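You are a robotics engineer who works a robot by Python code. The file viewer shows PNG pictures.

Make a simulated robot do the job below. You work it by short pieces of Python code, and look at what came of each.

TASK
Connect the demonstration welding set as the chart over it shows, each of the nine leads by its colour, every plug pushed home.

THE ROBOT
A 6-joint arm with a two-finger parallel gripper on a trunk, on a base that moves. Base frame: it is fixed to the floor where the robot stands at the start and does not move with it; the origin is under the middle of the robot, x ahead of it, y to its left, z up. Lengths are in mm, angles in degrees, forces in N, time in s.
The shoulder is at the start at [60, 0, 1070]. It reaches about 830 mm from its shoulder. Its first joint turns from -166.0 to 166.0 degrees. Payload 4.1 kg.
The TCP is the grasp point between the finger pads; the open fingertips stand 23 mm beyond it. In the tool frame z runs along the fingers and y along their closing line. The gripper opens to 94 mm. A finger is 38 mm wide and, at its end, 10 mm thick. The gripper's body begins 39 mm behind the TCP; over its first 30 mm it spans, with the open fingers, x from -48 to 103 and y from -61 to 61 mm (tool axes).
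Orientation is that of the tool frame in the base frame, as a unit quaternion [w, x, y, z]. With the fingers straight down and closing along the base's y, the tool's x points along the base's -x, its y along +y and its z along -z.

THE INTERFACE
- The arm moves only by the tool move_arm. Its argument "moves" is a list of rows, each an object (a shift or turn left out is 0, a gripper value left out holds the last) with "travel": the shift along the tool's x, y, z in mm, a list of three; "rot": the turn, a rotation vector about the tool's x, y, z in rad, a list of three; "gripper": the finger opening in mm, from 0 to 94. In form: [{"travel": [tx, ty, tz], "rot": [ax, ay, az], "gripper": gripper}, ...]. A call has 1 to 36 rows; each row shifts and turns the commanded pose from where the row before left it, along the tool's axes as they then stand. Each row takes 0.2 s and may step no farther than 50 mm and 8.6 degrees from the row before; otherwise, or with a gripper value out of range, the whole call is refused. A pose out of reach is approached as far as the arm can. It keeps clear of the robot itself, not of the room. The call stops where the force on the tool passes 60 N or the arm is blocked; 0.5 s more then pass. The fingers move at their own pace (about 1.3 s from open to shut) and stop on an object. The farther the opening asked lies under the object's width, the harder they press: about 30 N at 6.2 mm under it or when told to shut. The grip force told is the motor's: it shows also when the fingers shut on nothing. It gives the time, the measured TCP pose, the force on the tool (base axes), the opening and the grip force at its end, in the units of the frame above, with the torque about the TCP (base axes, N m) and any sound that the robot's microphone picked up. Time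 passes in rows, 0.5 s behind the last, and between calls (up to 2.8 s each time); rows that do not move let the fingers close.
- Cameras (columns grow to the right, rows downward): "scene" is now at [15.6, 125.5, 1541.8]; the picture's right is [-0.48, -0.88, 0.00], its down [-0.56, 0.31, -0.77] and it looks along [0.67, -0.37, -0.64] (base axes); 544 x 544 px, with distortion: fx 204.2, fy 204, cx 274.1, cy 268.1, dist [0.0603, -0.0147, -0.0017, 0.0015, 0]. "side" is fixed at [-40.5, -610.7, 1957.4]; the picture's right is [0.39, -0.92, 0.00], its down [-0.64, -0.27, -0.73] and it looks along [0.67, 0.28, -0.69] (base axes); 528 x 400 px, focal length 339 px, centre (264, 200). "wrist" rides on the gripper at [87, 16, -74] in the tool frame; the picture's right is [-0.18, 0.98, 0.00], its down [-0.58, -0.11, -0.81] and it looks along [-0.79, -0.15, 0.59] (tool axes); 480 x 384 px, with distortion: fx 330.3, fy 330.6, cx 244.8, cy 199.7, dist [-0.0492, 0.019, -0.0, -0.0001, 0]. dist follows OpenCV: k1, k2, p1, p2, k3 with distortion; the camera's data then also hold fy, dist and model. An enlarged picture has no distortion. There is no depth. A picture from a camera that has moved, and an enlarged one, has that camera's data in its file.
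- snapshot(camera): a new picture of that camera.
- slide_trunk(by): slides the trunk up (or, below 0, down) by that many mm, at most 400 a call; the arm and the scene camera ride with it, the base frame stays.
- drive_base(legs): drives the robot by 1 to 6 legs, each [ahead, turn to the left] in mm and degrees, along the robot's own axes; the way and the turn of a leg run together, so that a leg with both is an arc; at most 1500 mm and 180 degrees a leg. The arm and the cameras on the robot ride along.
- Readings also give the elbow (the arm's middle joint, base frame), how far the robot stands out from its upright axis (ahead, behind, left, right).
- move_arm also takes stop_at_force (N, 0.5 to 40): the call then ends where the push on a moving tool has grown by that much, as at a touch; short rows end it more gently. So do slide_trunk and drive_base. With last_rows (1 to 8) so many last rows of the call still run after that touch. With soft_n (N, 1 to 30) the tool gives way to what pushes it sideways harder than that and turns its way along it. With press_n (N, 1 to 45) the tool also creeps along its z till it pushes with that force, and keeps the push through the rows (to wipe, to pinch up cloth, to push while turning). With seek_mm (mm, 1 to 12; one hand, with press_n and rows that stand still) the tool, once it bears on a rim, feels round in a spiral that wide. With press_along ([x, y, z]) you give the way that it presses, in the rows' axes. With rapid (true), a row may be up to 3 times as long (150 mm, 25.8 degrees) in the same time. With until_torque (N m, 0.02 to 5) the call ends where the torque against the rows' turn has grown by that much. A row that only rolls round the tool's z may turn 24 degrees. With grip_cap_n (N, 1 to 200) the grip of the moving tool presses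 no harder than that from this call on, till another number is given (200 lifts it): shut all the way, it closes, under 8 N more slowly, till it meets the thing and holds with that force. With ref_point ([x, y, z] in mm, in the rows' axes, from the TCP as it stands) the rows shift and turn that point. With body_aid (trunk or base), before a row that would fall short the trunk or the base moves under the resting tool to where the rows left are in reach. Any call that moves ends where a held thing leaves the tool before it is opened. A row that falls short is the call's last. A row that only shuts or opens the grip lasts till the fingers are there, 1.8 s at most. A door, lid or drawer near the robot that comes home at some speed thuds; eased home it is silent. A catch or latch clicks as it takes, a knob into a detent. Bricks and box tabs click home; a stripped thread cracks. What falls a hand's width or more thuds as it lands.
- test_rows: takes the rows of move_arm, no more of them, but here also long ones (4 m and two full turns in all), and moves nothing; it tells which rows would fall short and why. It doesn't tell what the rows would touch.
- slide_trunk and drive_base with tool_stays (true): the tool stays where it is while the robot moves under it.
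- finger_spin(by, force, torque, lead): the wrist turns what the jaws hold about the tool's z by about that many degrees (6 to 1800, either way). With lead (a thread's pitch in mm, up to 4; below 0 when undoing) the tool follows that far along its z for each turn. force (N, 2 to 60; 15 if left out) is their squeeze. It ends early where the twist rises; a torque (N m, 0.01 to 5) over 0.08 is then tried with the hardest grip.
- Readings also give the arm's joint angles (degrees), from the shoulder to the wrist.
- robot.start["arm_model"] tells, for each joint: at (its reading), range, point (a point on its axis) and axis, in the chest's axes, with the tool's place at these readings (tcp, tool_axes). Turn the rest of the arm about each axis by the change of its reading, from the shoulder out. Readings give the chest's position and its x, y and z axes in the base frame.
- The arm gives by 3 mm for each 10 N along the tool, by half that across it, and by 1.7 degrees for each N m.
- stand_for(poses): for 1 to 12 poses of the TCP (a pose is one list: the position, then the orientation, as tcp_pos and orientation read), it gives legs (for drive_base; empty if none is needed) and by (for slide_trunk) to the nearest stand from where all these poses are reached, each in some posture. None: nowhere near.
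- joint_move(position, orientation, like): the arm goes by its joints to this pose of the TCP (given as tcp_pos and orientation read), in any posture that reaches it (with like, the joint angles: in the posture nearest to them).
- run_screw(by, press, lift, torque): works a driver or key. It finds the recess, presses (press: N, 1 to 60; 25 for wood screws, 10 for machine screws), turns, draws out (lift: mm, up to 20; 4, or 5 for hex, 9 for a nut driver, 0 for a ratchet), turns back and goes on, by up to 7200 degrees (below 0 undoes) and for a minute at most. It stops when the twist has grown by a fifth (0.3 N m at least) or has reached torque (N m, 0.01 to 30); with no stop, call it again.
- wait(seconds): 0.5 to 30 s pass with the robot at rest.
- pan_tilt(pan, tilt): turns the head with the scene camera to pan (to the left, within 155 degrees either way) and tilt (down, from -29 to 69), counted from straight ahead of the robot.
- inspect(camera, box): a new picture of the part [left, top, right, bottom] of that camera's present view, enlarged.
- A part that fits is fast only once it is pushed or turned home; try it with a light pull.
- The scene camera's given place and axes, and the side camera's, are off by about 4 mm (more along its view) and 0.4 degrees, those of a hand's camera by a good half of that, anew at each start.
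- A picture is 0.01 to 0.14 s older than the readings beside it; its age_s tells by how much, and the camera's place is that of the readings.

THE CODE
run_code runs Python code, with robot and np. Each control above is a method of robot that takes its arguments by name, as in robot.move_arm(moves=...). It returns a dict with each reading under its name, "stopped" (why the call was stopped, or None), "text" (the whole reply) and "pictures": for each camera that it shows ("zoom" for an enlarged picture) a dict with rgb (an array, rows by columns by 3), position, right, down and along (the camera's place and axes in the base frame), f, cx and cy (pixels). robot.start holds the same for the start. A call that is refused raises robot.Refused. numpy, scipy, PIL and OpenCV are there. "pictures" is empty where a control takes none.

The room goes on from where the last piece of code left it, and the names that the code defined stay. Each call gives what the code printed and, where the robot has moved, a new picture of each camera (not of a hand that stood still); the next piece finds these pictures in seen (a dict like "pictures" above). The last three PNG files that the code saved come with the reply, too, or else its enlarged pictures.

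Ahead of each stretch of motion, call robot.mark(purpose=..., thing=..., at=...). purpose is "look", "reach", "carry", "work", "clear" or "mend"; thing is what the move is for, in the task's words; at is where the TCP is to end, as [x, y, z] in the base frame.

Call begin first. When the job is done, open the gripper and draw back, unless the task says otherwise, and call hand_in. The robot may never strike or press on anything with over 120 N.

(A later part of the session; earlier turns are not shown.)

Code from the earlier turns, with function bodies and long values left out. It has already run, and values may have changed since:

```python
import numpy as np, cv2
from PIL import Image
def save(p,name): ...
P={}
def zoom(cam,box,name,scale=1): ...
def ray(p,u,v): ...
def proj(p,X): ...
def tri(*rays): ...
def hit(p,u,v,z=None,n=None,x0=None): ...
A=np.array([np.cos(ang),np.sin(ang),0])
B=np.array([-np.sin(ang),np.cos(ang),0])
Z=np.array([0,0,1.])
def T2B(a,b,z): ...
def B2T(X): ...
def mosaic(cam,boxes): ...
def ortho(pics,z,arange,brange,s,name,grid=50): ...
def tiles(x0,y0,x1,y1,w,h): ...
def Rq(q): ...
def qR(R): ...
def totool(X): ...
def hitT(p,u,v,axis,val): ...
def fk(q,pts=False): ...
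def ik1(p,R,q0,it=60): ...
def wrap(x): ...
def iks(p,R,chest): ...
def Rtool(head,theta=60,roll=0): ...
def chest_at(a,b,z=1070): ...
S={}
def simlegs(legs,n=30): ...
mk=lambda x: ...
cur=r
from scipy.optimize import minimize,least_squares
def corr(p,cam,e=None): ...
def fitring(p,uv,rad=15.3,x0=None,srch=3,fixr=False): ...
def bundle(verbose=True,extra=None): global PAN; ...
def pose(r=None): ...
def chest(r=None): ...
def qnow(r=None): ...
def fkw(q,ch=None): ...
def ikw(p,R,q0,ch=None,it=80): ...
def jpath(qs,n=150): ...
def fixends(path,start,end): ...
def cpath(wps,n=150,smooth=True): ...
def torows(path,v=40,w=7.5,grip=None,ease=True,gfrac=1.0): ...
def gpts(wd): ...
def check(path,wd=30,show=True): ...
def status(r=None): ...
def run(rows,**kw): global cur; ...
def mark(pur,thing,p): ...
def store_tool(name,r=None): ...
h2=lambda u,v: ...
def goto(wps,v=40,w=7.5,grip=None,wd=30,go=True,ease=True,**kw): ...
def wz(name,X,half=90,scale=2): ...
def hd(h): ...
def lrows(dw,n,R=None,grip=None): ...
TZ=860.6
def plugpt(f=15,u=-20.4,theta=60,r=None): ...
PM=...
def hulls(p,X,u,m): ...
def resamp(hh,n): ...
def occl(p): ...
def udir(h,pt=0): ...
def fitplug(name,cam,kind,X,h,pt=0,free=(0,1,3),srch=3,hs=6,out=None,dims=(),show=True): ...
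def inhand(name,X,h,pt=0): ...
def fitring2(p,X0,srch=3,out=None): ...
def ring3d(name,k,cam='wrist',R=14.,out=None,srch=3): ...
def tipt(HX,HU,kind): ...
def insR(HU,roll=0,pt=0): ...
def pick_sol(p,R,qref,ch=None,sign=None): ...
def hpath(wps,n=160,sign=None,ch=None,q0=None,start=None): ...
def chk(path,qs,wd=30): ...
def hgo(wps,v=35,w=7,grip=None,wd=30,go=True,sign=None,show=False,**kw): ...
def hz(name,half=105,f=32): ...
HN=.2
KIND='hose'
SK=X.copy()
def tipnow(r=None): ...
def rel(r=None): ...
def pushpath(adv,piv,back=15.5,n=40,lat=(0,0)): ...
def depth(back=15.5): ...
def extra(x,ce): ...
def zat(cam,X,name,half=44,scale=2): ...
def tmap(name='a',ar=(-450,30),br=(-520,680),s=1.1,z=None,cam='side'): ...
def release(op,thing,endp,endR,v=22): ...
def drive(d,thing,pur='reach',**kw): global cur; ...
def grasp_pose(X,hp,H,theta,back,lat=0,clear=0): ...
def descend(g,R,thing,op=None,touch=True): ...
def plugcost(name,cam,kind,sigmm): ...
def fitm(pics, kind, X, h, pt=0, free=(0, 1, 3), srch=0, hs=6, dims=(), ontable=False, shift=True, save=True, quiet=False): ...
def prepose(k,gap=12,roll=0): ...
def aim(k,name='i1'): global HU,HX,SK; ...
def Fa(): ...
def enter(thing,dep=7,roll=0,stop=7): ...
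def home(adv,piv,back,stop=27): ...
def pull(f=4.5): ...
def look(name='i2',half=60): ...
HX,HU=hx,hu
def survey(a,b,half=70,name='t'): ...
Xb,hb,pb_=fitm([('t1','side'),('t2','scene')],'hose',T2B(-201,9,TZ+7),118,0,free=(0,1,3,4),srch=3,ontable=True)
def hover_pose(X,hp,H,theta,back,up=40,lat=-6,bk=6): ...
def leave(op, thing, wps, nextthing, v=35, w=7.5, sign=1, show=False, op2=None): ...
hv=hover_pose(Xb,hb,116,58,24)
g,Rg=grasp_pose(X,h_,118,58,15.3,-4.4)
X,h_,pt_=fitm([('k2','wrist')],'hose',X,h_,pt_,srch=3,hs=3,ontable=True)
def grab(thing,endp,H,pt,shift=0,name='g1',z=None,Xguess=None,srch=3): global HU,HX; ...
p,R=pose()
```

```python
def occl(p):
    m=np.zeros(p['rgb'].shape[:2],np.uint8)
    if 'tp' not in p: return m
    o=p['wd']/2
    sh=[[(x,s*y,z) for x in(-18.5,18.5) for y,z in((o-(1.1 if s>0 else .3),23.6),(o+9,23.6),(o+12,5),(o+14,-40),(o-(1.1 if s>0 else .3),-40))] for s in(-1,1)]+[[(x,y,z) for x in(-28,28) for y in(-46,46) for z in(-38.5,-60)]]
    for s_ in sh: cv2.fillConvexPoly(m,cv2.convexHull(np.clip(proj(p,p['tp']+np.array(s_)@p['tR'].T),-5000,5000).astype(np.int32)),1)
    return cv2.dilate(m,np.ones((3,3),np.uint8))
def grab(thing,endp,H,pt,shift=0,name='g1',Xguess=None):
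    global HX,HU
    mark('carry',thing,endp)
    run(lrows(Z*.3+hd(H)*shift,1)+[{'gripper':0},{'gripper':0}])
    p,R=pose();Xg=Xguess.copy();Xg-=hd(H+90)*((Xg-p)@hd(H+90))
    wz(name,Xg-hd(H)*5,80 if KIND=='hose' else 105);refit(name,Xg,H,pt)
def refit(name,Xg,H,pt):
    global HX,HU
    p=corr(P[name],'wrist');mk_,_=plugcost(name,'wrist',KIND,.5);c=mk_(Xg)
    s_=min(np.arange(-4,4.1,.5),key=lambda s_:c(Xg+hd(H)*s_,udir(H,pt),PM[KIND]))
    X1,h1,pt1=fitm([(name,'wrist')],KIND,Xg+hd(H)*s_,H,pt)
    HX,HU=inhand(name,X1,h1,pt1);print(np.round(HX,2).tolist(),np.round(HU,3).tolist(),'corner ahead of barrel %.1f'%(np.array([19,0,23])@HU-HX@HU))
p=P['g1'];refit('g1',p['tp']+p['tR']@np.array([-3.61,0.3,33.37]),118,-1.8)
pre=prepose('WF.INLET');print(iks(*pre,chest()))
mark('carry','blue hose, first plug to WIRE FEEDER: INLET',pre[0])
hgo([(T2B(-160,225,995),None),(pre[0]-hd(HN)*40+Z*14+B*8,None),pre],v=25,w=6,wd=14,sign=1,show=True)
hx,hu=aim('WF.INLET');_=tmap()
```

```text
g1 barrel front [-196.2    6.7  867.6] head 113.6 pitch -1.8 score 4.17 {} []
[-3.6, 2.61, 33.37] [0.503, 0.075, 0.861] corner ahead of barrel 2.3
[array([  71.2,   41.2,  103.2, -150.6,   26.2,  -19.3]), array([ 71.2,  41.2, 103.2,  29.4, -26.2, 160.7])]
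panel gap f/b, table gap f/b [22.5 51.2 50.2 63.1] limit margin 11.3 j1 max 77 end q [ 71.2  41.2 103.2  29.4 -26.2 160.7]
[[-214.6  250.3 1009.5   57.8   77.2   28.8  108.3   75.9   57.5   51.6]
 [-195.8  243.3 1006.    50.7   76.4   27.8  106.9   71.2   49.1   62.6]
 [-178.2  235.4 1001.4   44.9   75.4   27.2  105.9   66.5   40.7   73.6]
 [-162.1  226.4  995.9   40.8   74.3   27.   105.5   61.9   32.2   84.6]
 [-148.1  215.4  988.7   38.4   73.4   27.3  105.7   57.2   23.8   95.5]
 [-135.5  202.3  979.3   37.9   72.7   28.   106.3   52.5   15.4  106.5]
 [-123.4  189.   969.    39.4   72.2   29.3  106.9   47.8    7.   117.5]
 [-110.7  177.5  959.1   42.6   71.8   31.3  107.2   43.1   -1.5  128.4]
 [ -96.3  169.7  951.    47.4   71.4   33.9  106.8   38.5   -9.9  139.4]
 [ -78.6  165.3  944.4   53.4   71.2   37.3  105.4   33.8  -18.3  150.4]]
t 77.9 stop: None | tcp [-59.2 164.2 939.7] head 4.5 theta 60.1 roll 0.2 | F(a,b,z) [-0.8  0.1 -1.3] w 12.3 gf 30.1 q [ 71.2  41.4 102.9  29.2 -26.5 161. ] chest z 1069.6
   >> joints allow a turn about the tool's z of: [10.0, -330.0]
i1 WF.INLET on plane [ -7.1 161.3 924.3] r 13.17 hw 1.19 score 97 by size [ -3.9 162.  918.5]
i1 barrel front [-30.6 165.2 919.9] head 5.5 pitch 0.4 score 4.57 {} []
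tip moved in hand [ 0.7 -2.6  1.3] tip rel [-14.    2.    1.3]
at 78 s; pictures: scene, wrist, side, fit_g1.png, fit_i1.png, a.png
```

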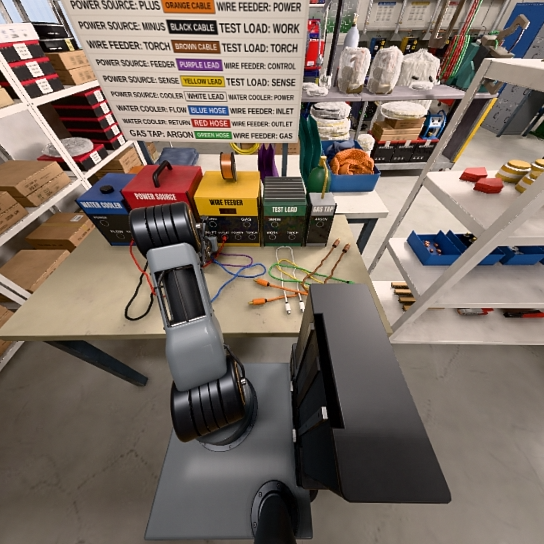

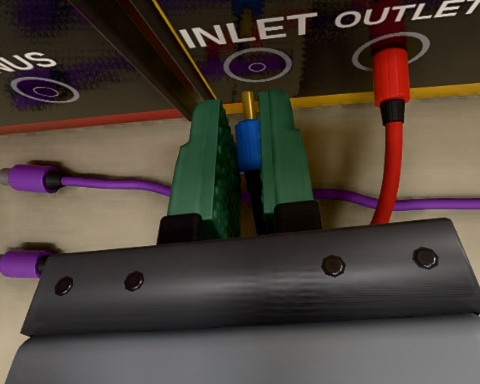

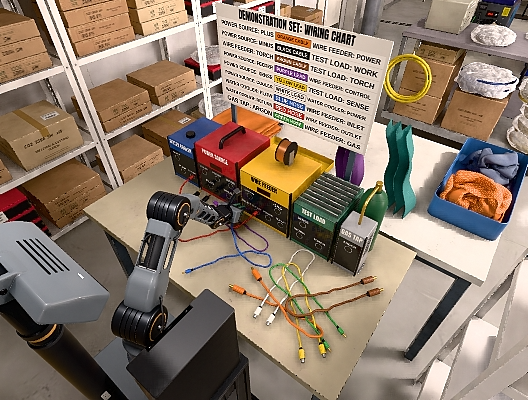

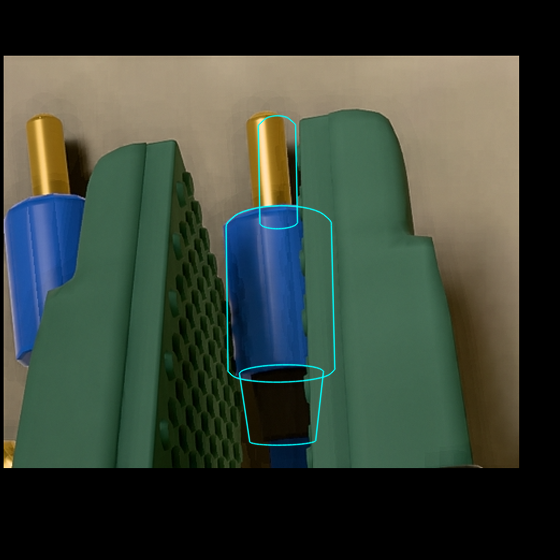

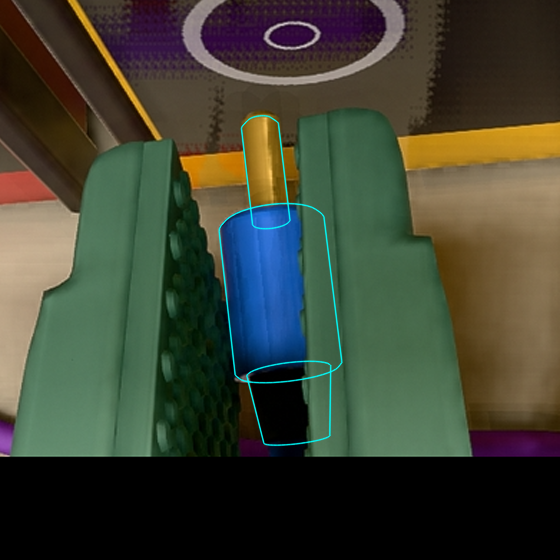

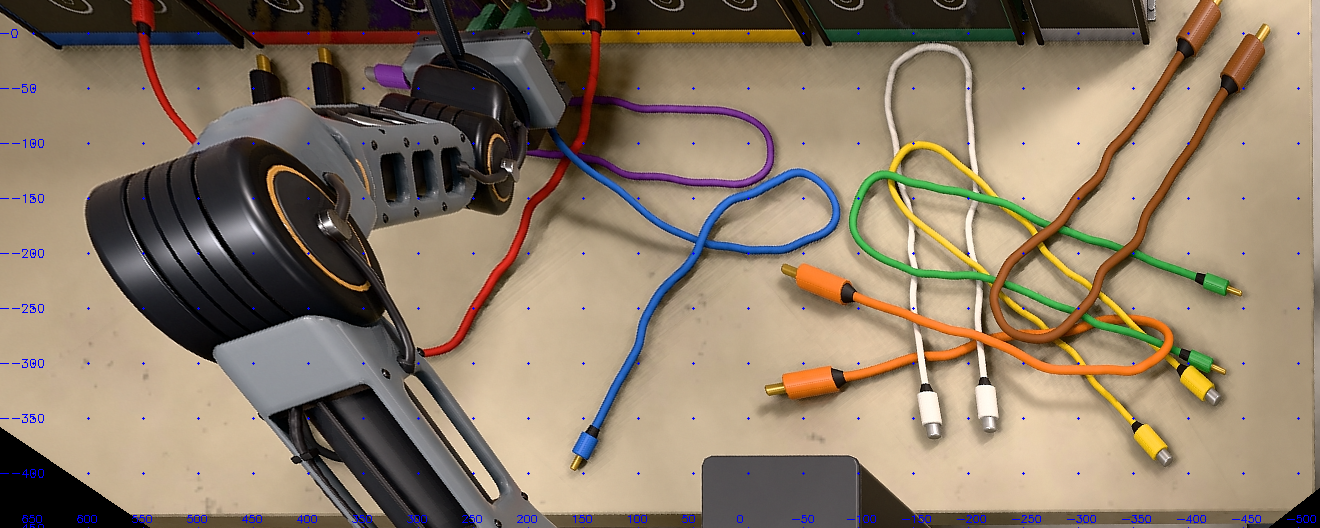

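```python
def enter(thing,dep=7,roll=0,stop=7):
    p,R=pose();tp=tipt(HX,HU,KIND);Rn=insR(HU,roll)
    t1=SK-hd(HN)*4;t2=SK+hd(HN)*dep
    mark('work',thing,SK+hd(HN)*PM[KIND]['pl']-Rn@tp)
    rows=torows([(p,R),(t1-Rn@tp,Rn)],5,3,ease=False)+lrows(t2-t1,int(np.ceil((dep+4)/2.2)),Rn)
    run(rows,stop_at_force=stop);print('tip rel',rel());return cur['stopped'] is None
HX,HU=hx,hu
if enter('blue hose, first plug into WIRE FEEDER: INLET'):
    home(16.5,13,15.5);look('i2')
    if 'snap' in cur['text']: pull();look('i2')
else: look('i2')
survey(-365,140,50)
```

```text
t 79.5 stop: None | tcp [-42.2 163.2 938.2] head -1.0 theta 59.4 roll -0.2 | F(a,b,z) [-4.1 -1.2 -1.7] w 12.4 gf 29.8 q [ 70.3  44.1  97.3  45.2 -25.9 148.7] chest z 1069.6
   >> joints allow a turn about the tool's z of: [20.0, -320.0]
tip rel [ 4.1 -0.6 -0.7]
t 81.5 stop: None | tcp [-35.9 162.9 935.8] head -0.8 theta 71.1 roll -0.2 | F(a,b,z) [-19.6  -0.8   2. ] w 12.5 gf 29.9 q [ 70.1  48.2  97.9  31.6 -40.4 161.7] chest z 1069.5
   >> joints allow a turn about the tool's z of: [10.0, -330.0]
   >> heard: snap
depth [14.3 -0.9  0.1] [0.09, 0.44, 0.05]
t 82.6 stop: None | tcp [-36.3 162.8 935.6] head -1.1 theta 72.4 roll -0.1 | F(a,b,z) [ 6.   2.7 -1. ] w 12.5 gf 29.7 q [ 69.9  48.1  98.7  31.  -42.4 162.7] chest z 1069.1
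   >> mean force: [6.54, 0.13, -0.59]
   >> joints allow a turn about the tool's z of: [10.0, -330.0]
at 83 s; pictures: scene, wrist, side, i2.png, survey_t.png
```

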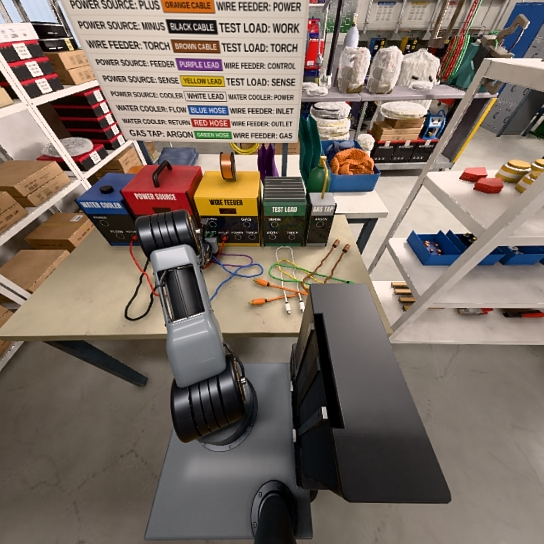

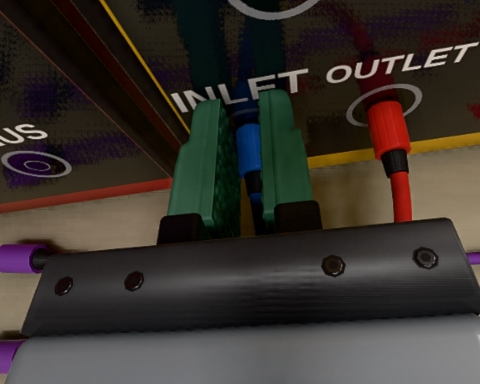

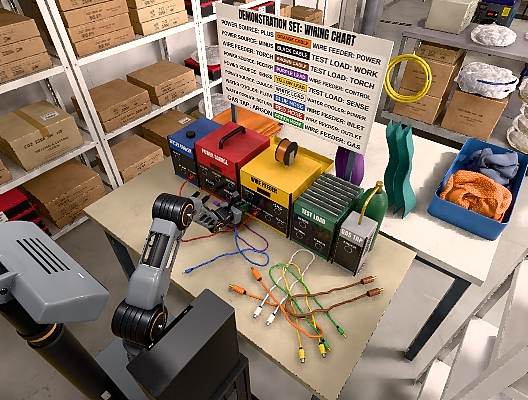

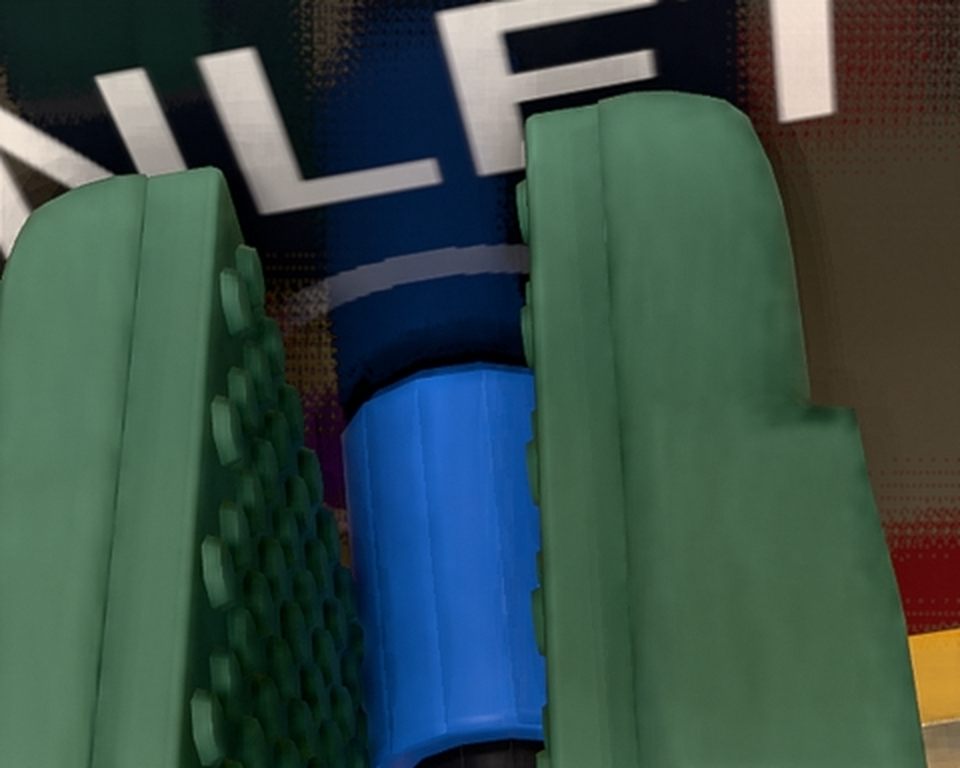

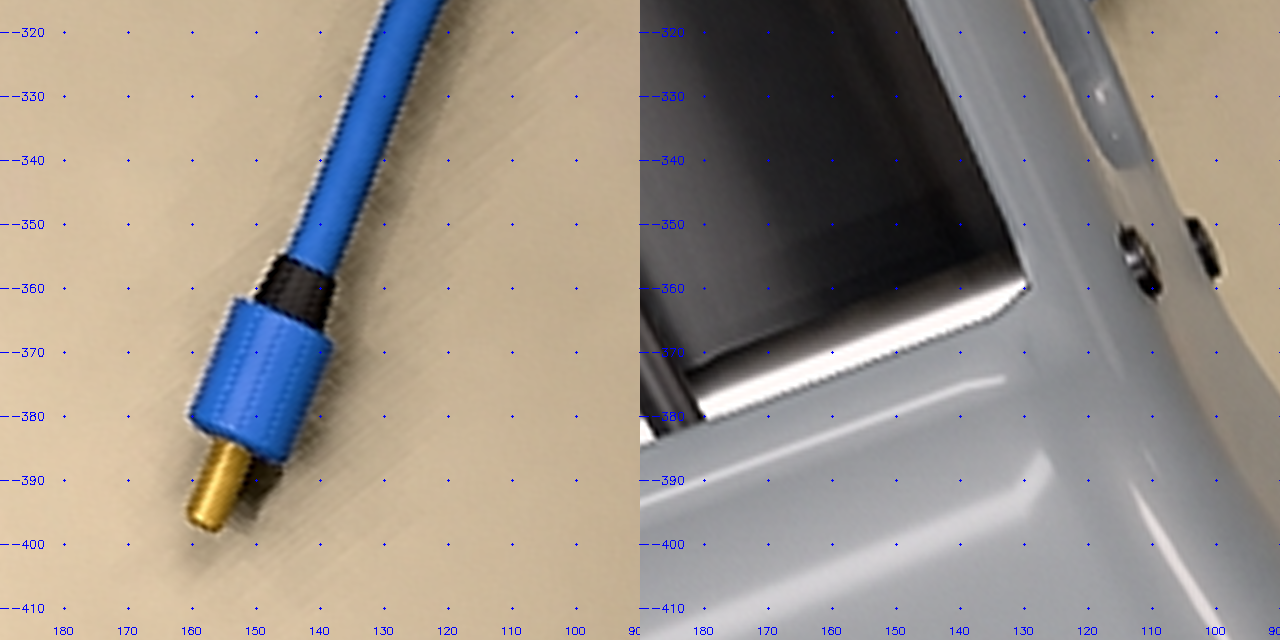

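```python
Xb,hb,pb_=fitm([('t1','side')],'hose',T2B(-383,153,TZ+7),160,0,srch=3,hs=3,ontable=True,save=False)
hv=hover_pose(Xb,hb,hb,60,15.3);print(iks(*hv,chest()))
leave(22,'blue hose, first plug',[(T2B(-150,170,1015),None),(T2B(-290,165,990),None),hv],'blue hose, second plug',show=True)
wz('k1',Xb-hd(hb)*8,85);X,h_,pt_=fitm([('k1','wrist')],'hose',Xb,hb,0,srch=3,hs=3,ontable=True)
```

```text
t1 barrel front [-384.   153.2  867.6] head 157.3 pitch 0.0 score 6.40 {} []
[array([ 79.2,  40.9, 106.5,  28.9,  88. ,  17.4]), array([  79.2,   40.9,  106.5, -151.1,  -88. , -162.6])]
panel gap f/b, table gap f/b [ 1.1 54.9 39.4 44.9] limit margin 9.5 j1 max 79 end q [ 79.2  40.9 106.5  28.9  88.   17.4]
[[ -36.3  162.8  935.6   72.4   69.8   47.9   98.9   31.3  -42.5  162.5]
 [ -59.6  162.9  964.5   72.3   68.9   41.3  105.3   32.5  -42.4  161.5]
 [ -89.8  165.4  989.8   70.5   67.8   33.7  112.4   32.4  -40.1  157.8]
 [-123.8  168.7 1009.5   66.5   66.9   25.8  119.    32.4  -34.5  150.8]
 [-158.7  170.2 1014.9   59.8   66.6   19.   124.2   32.3  -25.7  140.7]
 [-196.6  171.2 1011.7   50.6   66.9   13.1  128.3   32.1  -13.7  127.4]
 [-236.   171.3 1005.    39.8   68.     8.6  130.5   31.8    1.2  111. ]
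 [-272.7  168.5  995.8   28.    70.4    7.1  130.    31.3   19.1   91.6]
 [-303.1  161.4  983.2   20.5   74.1   10.7  125.9   30.7   39.9   69.2]
 [-329.9  153.8  958.2   32.9   77.5   22.7  117.6   29.9   63.4   43.8]]
t 84.5 stop: None | tcp [-36.5 161.1 935.6] head -0.8 theta 71.9 roll -0.1 | F(a,b,z) [0.8 0.  0.2] w 22.3 gf 0.0 q [ 69.9  48.   98.6  31.2 -41.6 162.4] chest z 1069.6
   >> mean force: [-0.67, -0.23, 0.59]
   >> joints allow a turn about the tool's z of: [10.0, -330.0]
t 90.7 stop: None | tcp [-355.7  144.3  927.6] head 157.3 theta 59.9 roll -0.2 | F(a,b,z) [-0.3  0.5  0.2] w 22.3 gf 0.0 q [ 79.2  40.9 107.   28.9  87.7  17. ] chest z 1069.6
   >> joints allow a turn about the tool's z of: [150.0, -190.0]
k1 barrel front [-386.1  151.   867.6] head 158.3 pitch 0.0 score 5.14 {} []
at 91 s; pictures: scene, wrist, side, fit_k1.png
```

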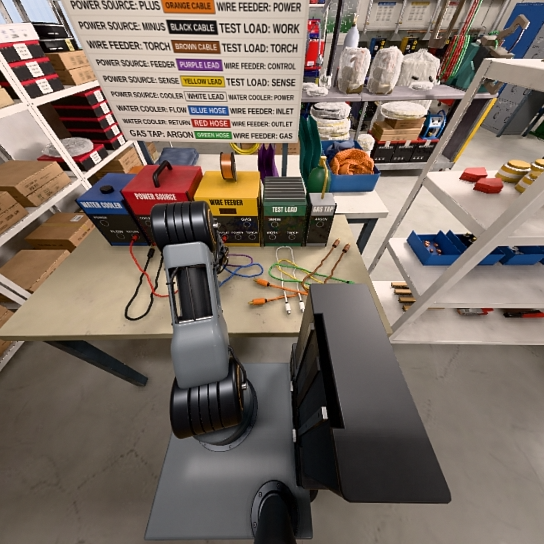

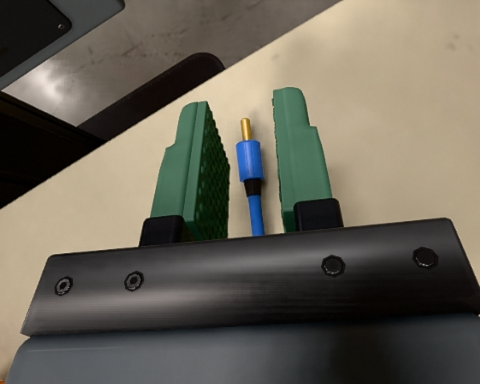

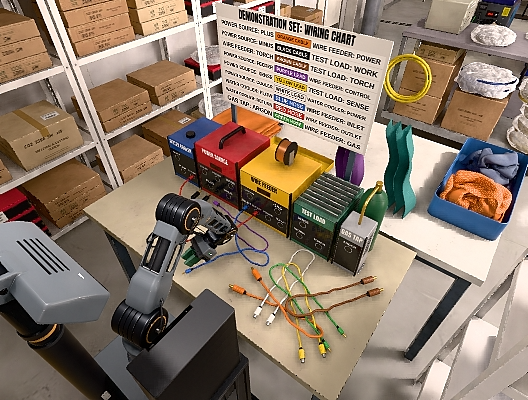

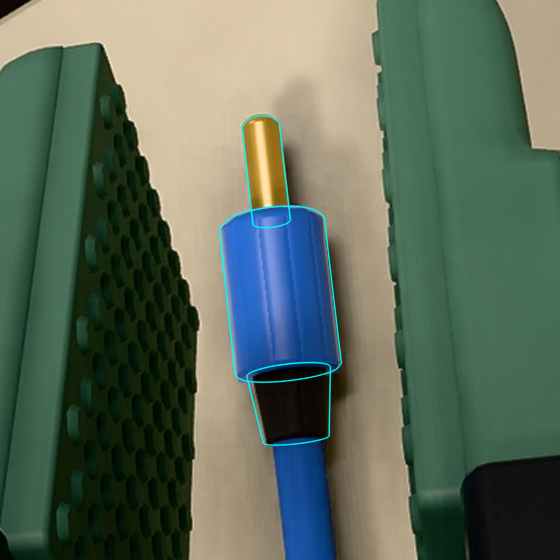

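```python
def refit(name,Xg,H,pt,quiet=False,ys=1.3,hs=3.):
    p=corr(P[name],'wrist');m=PM[KIND]
    def st(x): 
        h=H+x[2];return Xg+hd(H)*x[0]+hd(H+90)*(x[1]+np.radians(x[2])*15),udir(h,pt),h
    c=plugcost(name,'wrist',KIND,.45)[0](Xg);f=lambda x:c(*st(x)[:2],m)+.15*(x[1]/ys)**2+.15*(x[2]/hs)**2
    s_=min(np.arange(-4,4.1,.5),key=lambda s_:f([s_,0,0]))
    x=min(([s_+i,j,k] for i in(-.5,0,.5) for j in np.linspace(-ys,ys,5) for k in np.linspace(-hs,hs,5)),key=f)
    c=plugcost(name,'wrist',KIND,.2)[0](Xg)
    s=minimize(f,x,method='Nelder-Mead',bounds=[(-6,6),(-ys,ys),(-hs,hs)],options=dict(initial_simplex=np.clip(np.array(x)+np.vstack([np.zeros(3),np.diag([.3,.3,.8])*-np.sign(np.array(x)+1e-6)]),[-6,-ys,-hs],[6,ys,hs]),xatol=.02,fatol=1e-3))
    Xn,u,h=st(s.x);hs_=hulls(p,Xn,u,m);al=np.vstack(hs_);cc=(al.min(0)+al.max(0))/2;half=(al.max(0)-al.min(0)).max()*.85;k=560/(2*half)
    Mx=np.array([[k,0,280-k*cc[0]],[0,k,280-k*cc[1]]]);im=cv2.warpAffine(p['rgb'],Mx,(560,560),flags=cv2.INTER_CUBIC)
    for hh in hs_: cv2.polylines(im,[((hh*k+Mx[:,2])*16).astype(np.int32)],True,(0,255,255),1,cv2.LINE_AA,4)
    Image.fromarray(im).save(name+'.png');hx,hu=inhand(name,Xn,h,pt)
    print(name,np.round(hx,2).tolist(),np.round(hu,3).tolist(),'corner ahead of barrel %.1f score %.2f'%(np.array([19,0,23])@hu-hx@hu,-s.fun));return hx,hu
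def grab(thing,endp,H,pt,shift=0,name='g1',Xguess=None):
    global HX,HU
    mark('carry',thing,endp)
    run(lrows(Z*.3+hd(H)*shift,1)+[{'gripper':0},{'gripper':0}])
    p,R=pose();Xg=Xguess.copy();Xg-=hd(H+90)*((Xg-p)@hd(H+90));y=R[:,1]
    wz(name,Xg-hd(H)*5,80 if KIND=='hose' else 105);HX,HU=refit(name,Xg,np.degrees(np.arctan2(y@A,-y@B)),pt)
def aim(k,name='i1'):
    global SK
    p,R=pose();wz(name,p+R@(HX+HU*6),105 if KIND=='hose' else 125);C,X,uv,an=ring3d(name,k,R=13.75,srch=5)
    o=corr(P[name],'wrist')['position'];Xz=o+(X-o)*(S[k][2]-o[2])/(X[2]-o[2]);SK=.55*X+.45*Xz
    u=R@HU;y=R[:,1];H=np.degrees(np.arctan2(y@A,-y@B));pt=np.degrees(np.arcsin(u[2]))
    hx,hu=refit(name,p+R@(HX*[1,0,1]),H,pt)
    dt=tipt(hx,hu,KIND)-tipt(HX,HU,KIND);print('tip moved in hand',dt,'tip rel',rel());return hx,hu
g,Rg=grasp_pose(X,h_,h_,60,15.3);descend(g,Rg,'blue hose, second plug')
grab('blue hose, second plug to WATER COOLER: FLOW',T2B(-60,564,940),h_,0,Xguess=X)
assert 11<cur['width']<14
p,R=pose()
hgo([(p+Z*35+B*5,Rtool(h_-4,60)),(T2B(-315,205,1010),Rtool(95,55))],v=25,w=6,wd=14,sign=1)
drive(250,'blue hose, second plug to WATER COOLER: FLOW','carry')
_=tmap()
```

```text
t 92.1 stop: None | tcp [-360.7  142.1  891.5] head 158.0 theta 60.1 roll -0.1 | F(a,b,z) [-0.3 -0.2  0.2] w 22.3 gf 0.1 q [ 79.2  45.7 106.8  28.5  83.8  14.5] chest z 1069.6
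   >> joints allow a turn about the tool's z of: [150.0, -180.0]
t 93.6 stop: stopped in row 5: the force on the tool changed by as much as was asked; the commanded pose now lies on the row's line, as far along as the tool got | tcp [-361.9  142.3  888.3] head 158.0 theta 60.1 roll -0.1 | F(a,b,z) [-0.4  0.1  0.1] w 22.3 gf 0.1 q [ 79.2  46.2 106.6  28.5  83.6  14.4] chest z 1069.6
   >> joints allow a turn about the tool's z of: [150.0, -180.0]
   >> stopped in row 5: the force on the tool changed by as much as was asked; the commanded pose now lies on the row's line, as far along as the tool got
t 94.7 stop: None | tcp [-361.8  142.5  888.3] head 158.5 theta 60.1 roll -0.1 | F(a,b,z) [-0.4  0.5  1.1] w 12.5 gf 30.3 q [ 79.1  46.3 106.4  28.2  83.7  14.3] chest z 1069.6
   >> mean force: [0.03, 0.05, 0.39]
   >> joints allow a turn about the tool's z of: [150.0, -180.0]
g1 [-5.2, 1.54, 32.48] [0.499, 0.011, 0.867] corner ahead of barrel 3.8 score 3.56
panel gap f/b, table gap f/b [283.4 248.7  -0.3  12. ] limit margin 19.6 j1 max 82 end q [ 80.3  15.9 127.4  70.7  59.8  43.5]
t 98.0 stop: None | tcp [-314.2  205.5 1009.2] head 94.8 theta 55.1 roll -0.0 | F(a,b,z) [ 0.2 -0.6  0.2] w 12.5 gf 29.1 q [ 80.5  15.9 127.6  70.9  59.8  43.3] chest z 1069.6
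   >> joints allow a turn about the tool's z of: [120.0, -210.0]
t 100.0 stop: None | tcp [-315.1  456.5 1008.9] head 94.9 theta 55.1 roll -0.1 | F(a,b,z) [ 0.7  0.2 -0.2] w 12.5 gf 30.3 q [ 80.4  16.  127.5  70.9  59.8  43.2] chest z 1069.7
base [-647.6  191.7 1069.7] [289.6, 63.5, 75.3]
at 100 s; pictures: scene, wrist, side, g1.png, a.png
```

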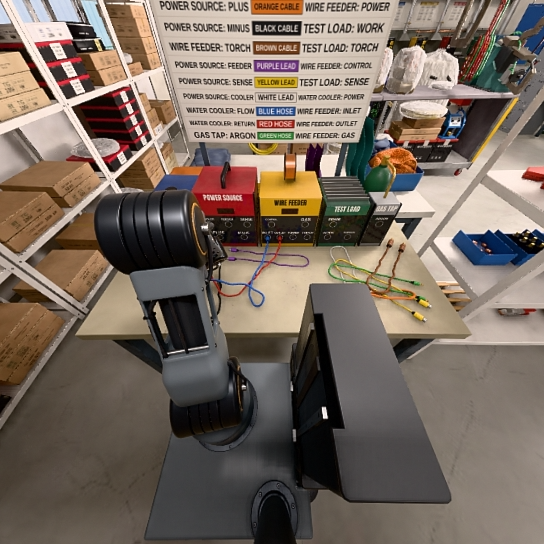

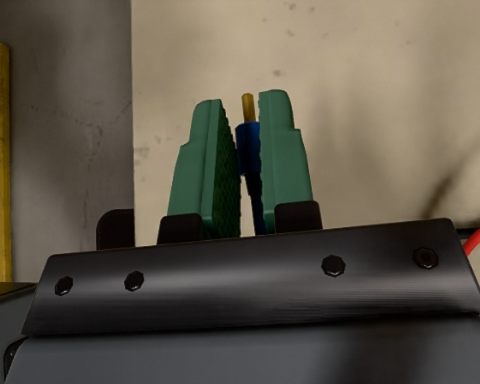

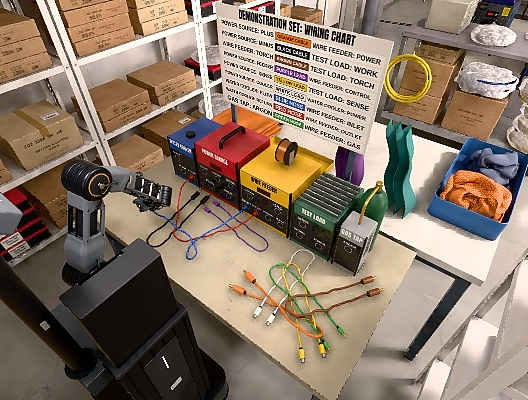

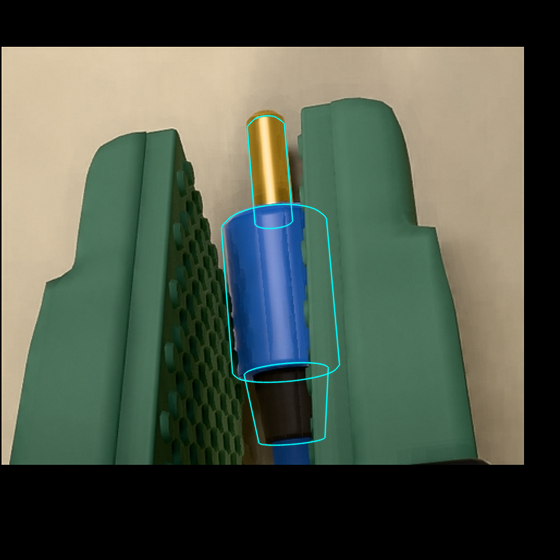

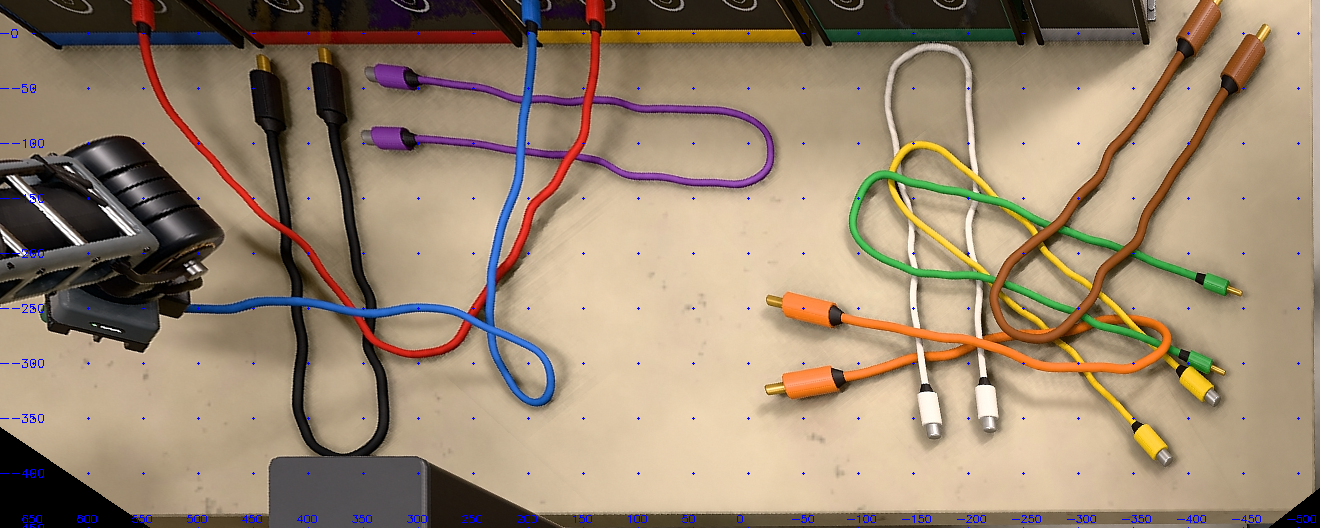

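```python
def straight():
    global HX,HU
    HX=HX*[1,0,1]+[0,.3,0];HU=HU*[1,0,1];HU/=np.linalg.norm(HU)
straight();pre=prepose('WC.FLOW');print(iks(*pre,chest()))
mark('carry','blue hose, second plug to WATER COOLER: FLOW',pre[0])
hgo([(T2B(-220,535,1000),None),(pre[0]-hd(HN)*50+Z*14,None),pre],v=28,w=6.5,wd=14,sign=1)
hx,hu=aim('WC.FLOW')
```

```text
[array([  54.6,   51.5,   82.4, -104.5,   31.3,  -53.5]), array([ 54.6,  51.5,  82.4,  75.5, -31.3, 126.5])]
panel gap f/b, table gap f/b [22.1 53.  51.1 63.3] limit margin 19.4 j1 max 80 end q [ 54.6  51.5  82.4  75.5 -31.3 126.5]
t 104.1 stop: None | tcp [-61.5 562.2 939.9] head -0.0 theta 60.1 roll -0.0 | F(a,b,z) [-0.7 -0.4 -0.3] w 12.5 gf 30.4 q [ 54.6  51.5  82.4  75.7 -31.5 126.4] chest z 1069.5
   >> joints allow a turn about the tool's z of: [40.0, -300.0]
i1 WC.FLOW on plane [ -8.7 564.  915.7] r 13.99 hw 1.29 score 67 by size [ -9.9 563.7 918.1]
i1 [-4.94, -0.57, 32.93] [0.498, -0.029, 0.866] corner ahead of barrel 3.3 score 3.62
tip moved in hand [ 0.3 -1.3  0.4] tip rel [-11.8  -1.7   0.7]
at 104 s; pictures: scene, wrist, side, i1.png
```

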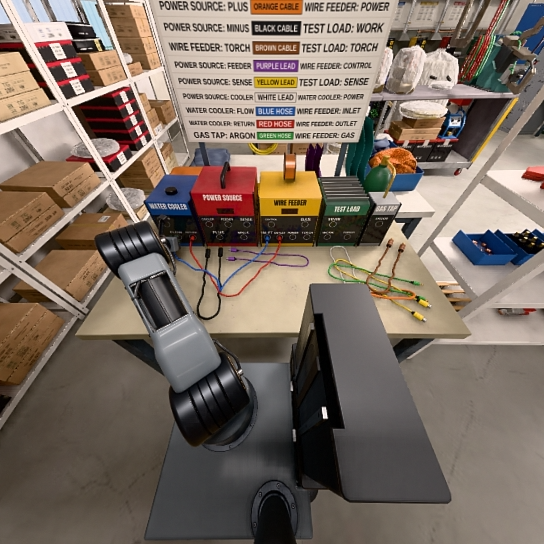

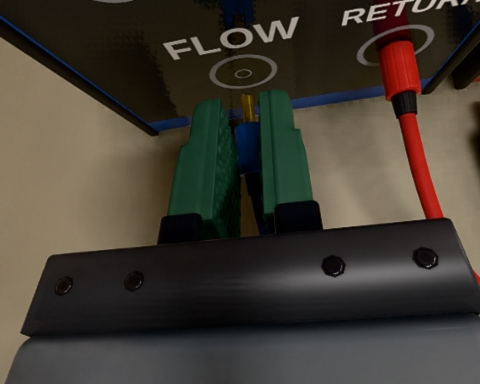

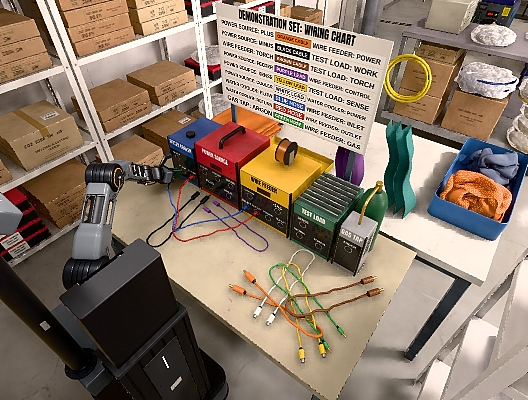

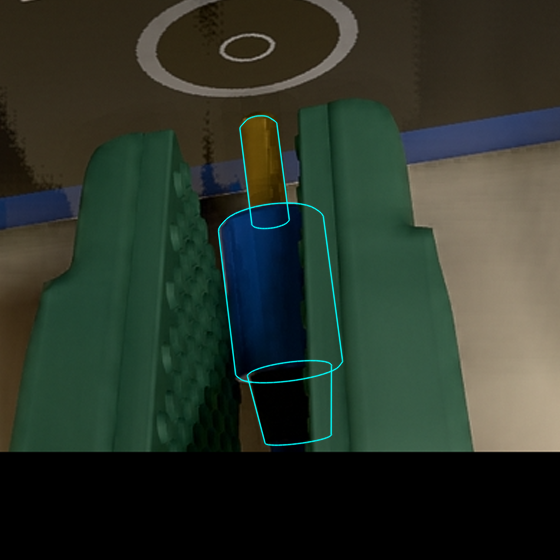

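```python
HX,HU=hx,hu
def plug_in(thing,adv,piv,back,dep=7,roll=0):
    if enter(thing,dep,roll):
        home(adv,piv,back)
        if 'snap' in cur['text'] or 'click' in cur['text']: pull()
    look('i2',60 if KIND=='hose' else 80)
plug_in('blue hose, second plug into WATER COOLER: FLOW',16.5,14,15.5)
_=tmap();zoom('side',[140,170,280,275],'c',2)
```

```text
t 106.4 stop: None | tcp [-44.5 564.2 937.7] head -1.0 theta 59.6 roll -0.2 | F(a,b,z) [-5.  -1.3 -2.8] w 12.5 gf 30.2 q [ 55.2  54.3  76.9  81.4 -31.2 120.3] chest z 1069.5
   >> joints allow a turn about the tool's z of: [50.0, -290.0]
tip rel [ 5.5  0.7 -1.8]
t 108.4 stop: None | tcp [-39.9 564.5 936.1] head -1.2 theta 73.2 roll -0.0 | F(a,b,z) [-20.   -3.4   0.8] w 12.5 gf 30.1 q [ 54.6  58.2  77.9  58.7 -42.4 141.7] chest z 1070.9
   >> joints allow a turn about the tool's z of: [30.0, -310.0]
   >> heard: snap
depth [14.7  0.7 -0.1] [0.03, 0.45, -0.01]
t 109.5 stop: None | tcp [-40.2 564.2 935.9] head -1.0 theta 74.1 roll 0.2 | F(a,b,z) [ 6.5  2.  -2.2] w 12.5 gf 29.9 q [ 54.4  57.8  79.   57.1 -43.5 143.5] chest z 1069.3
   >> mean force: [4.96, 1.33, -1.81]
   >> joints allow a turn about the tool's z of: [30.0, -310.0]
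at 110 s; pictures: scene, wrist, side, i2.png, a.png, c.png
```

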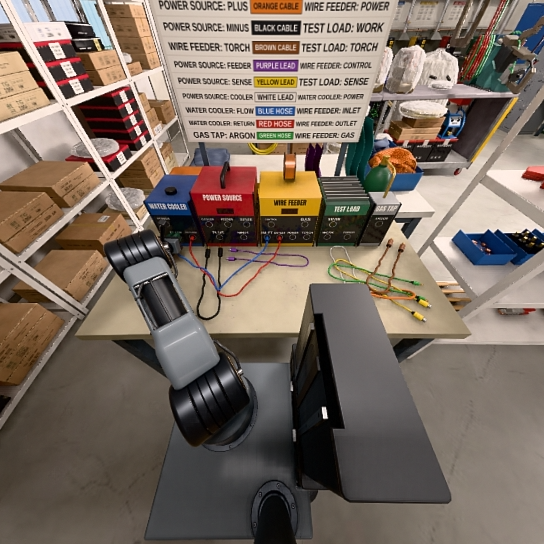

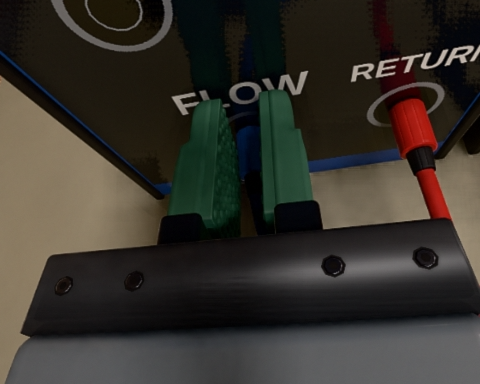

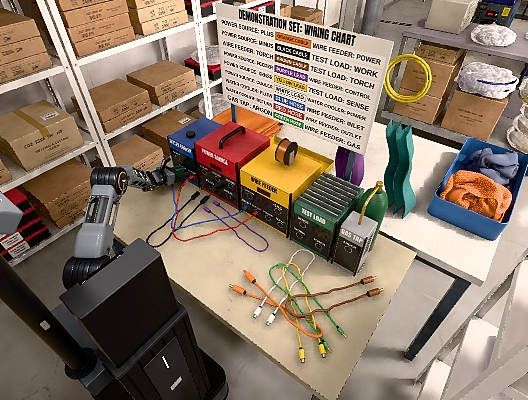

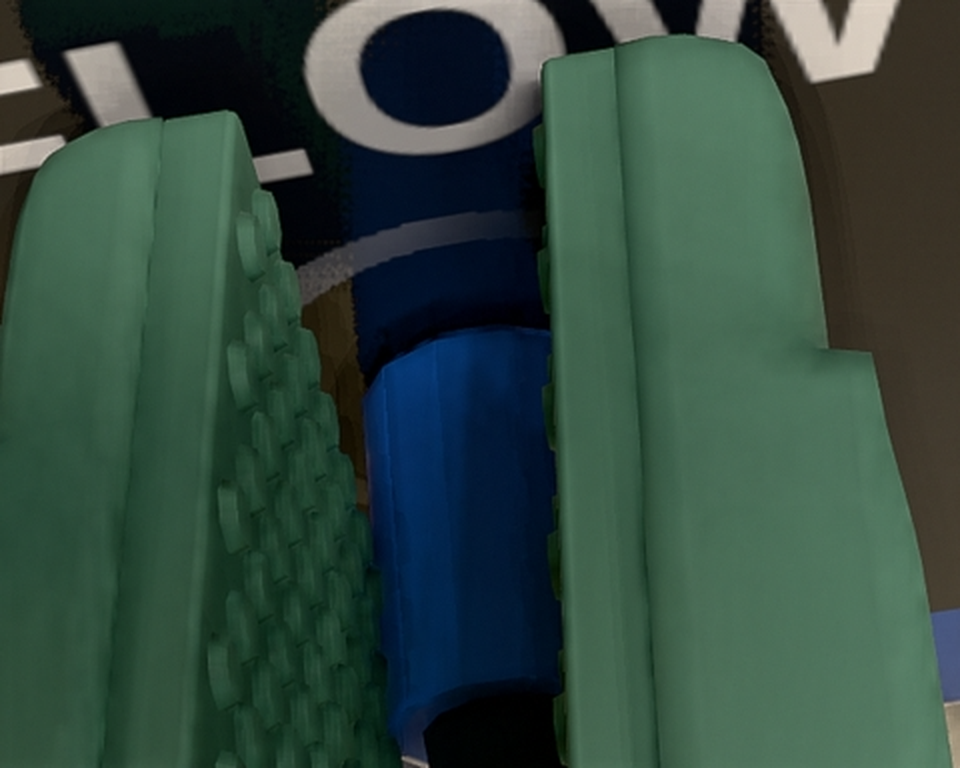

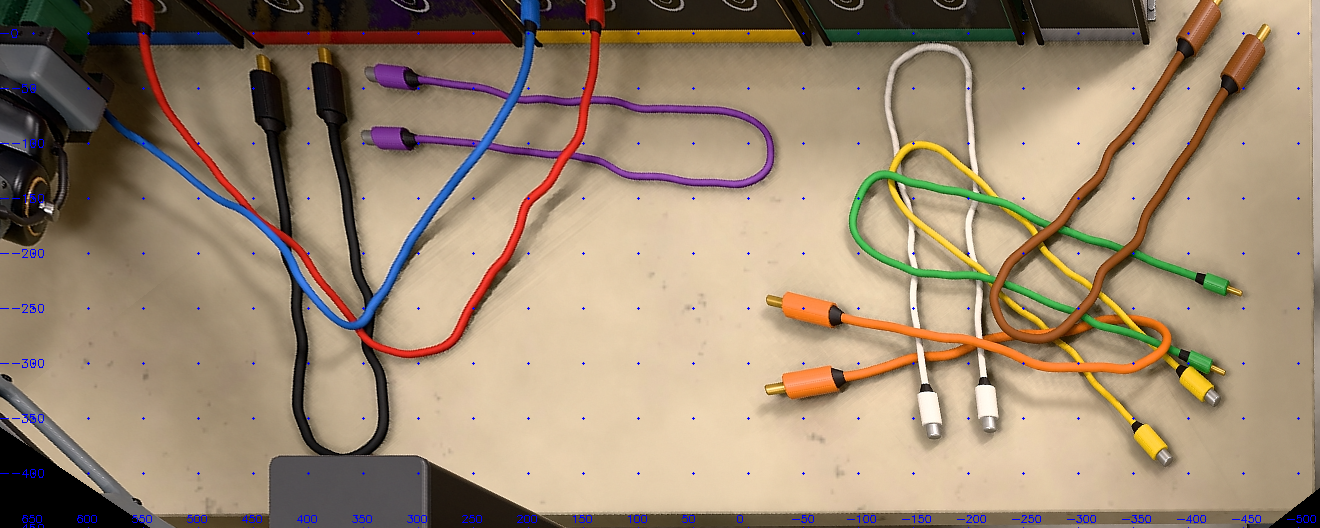

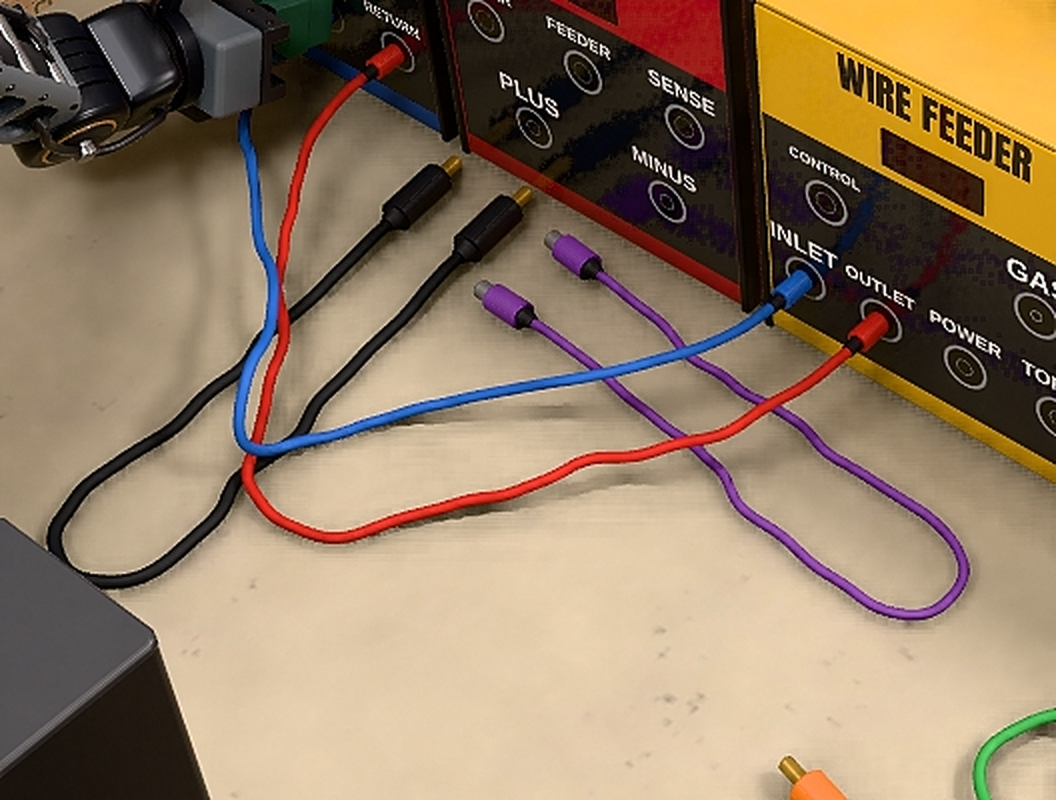

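```python
survey(-70,340,70)
KIND='lead'
Xb,hb,pb_=fitm([('t1','side'),('t2','scene')],'lead',T2B(-94,335,TZ+9.5),89,0,free=(0,1,3,4),srch=3,hs=3,ontable=True,dims=('r','L','pr','pl','cl'))
```

```text
t1 barrel front [-96.1 335.1 869.4] head 88.0 pitch 0.2 score 11.11 {'r': 8.72, 'L': 26.69, 'pr': 6.0, 'pl': 11.18, 'cl': 10.43} [ 0.3 -0.2]
at 110 s; pictures: survey_t.png, fit_t1.png
```

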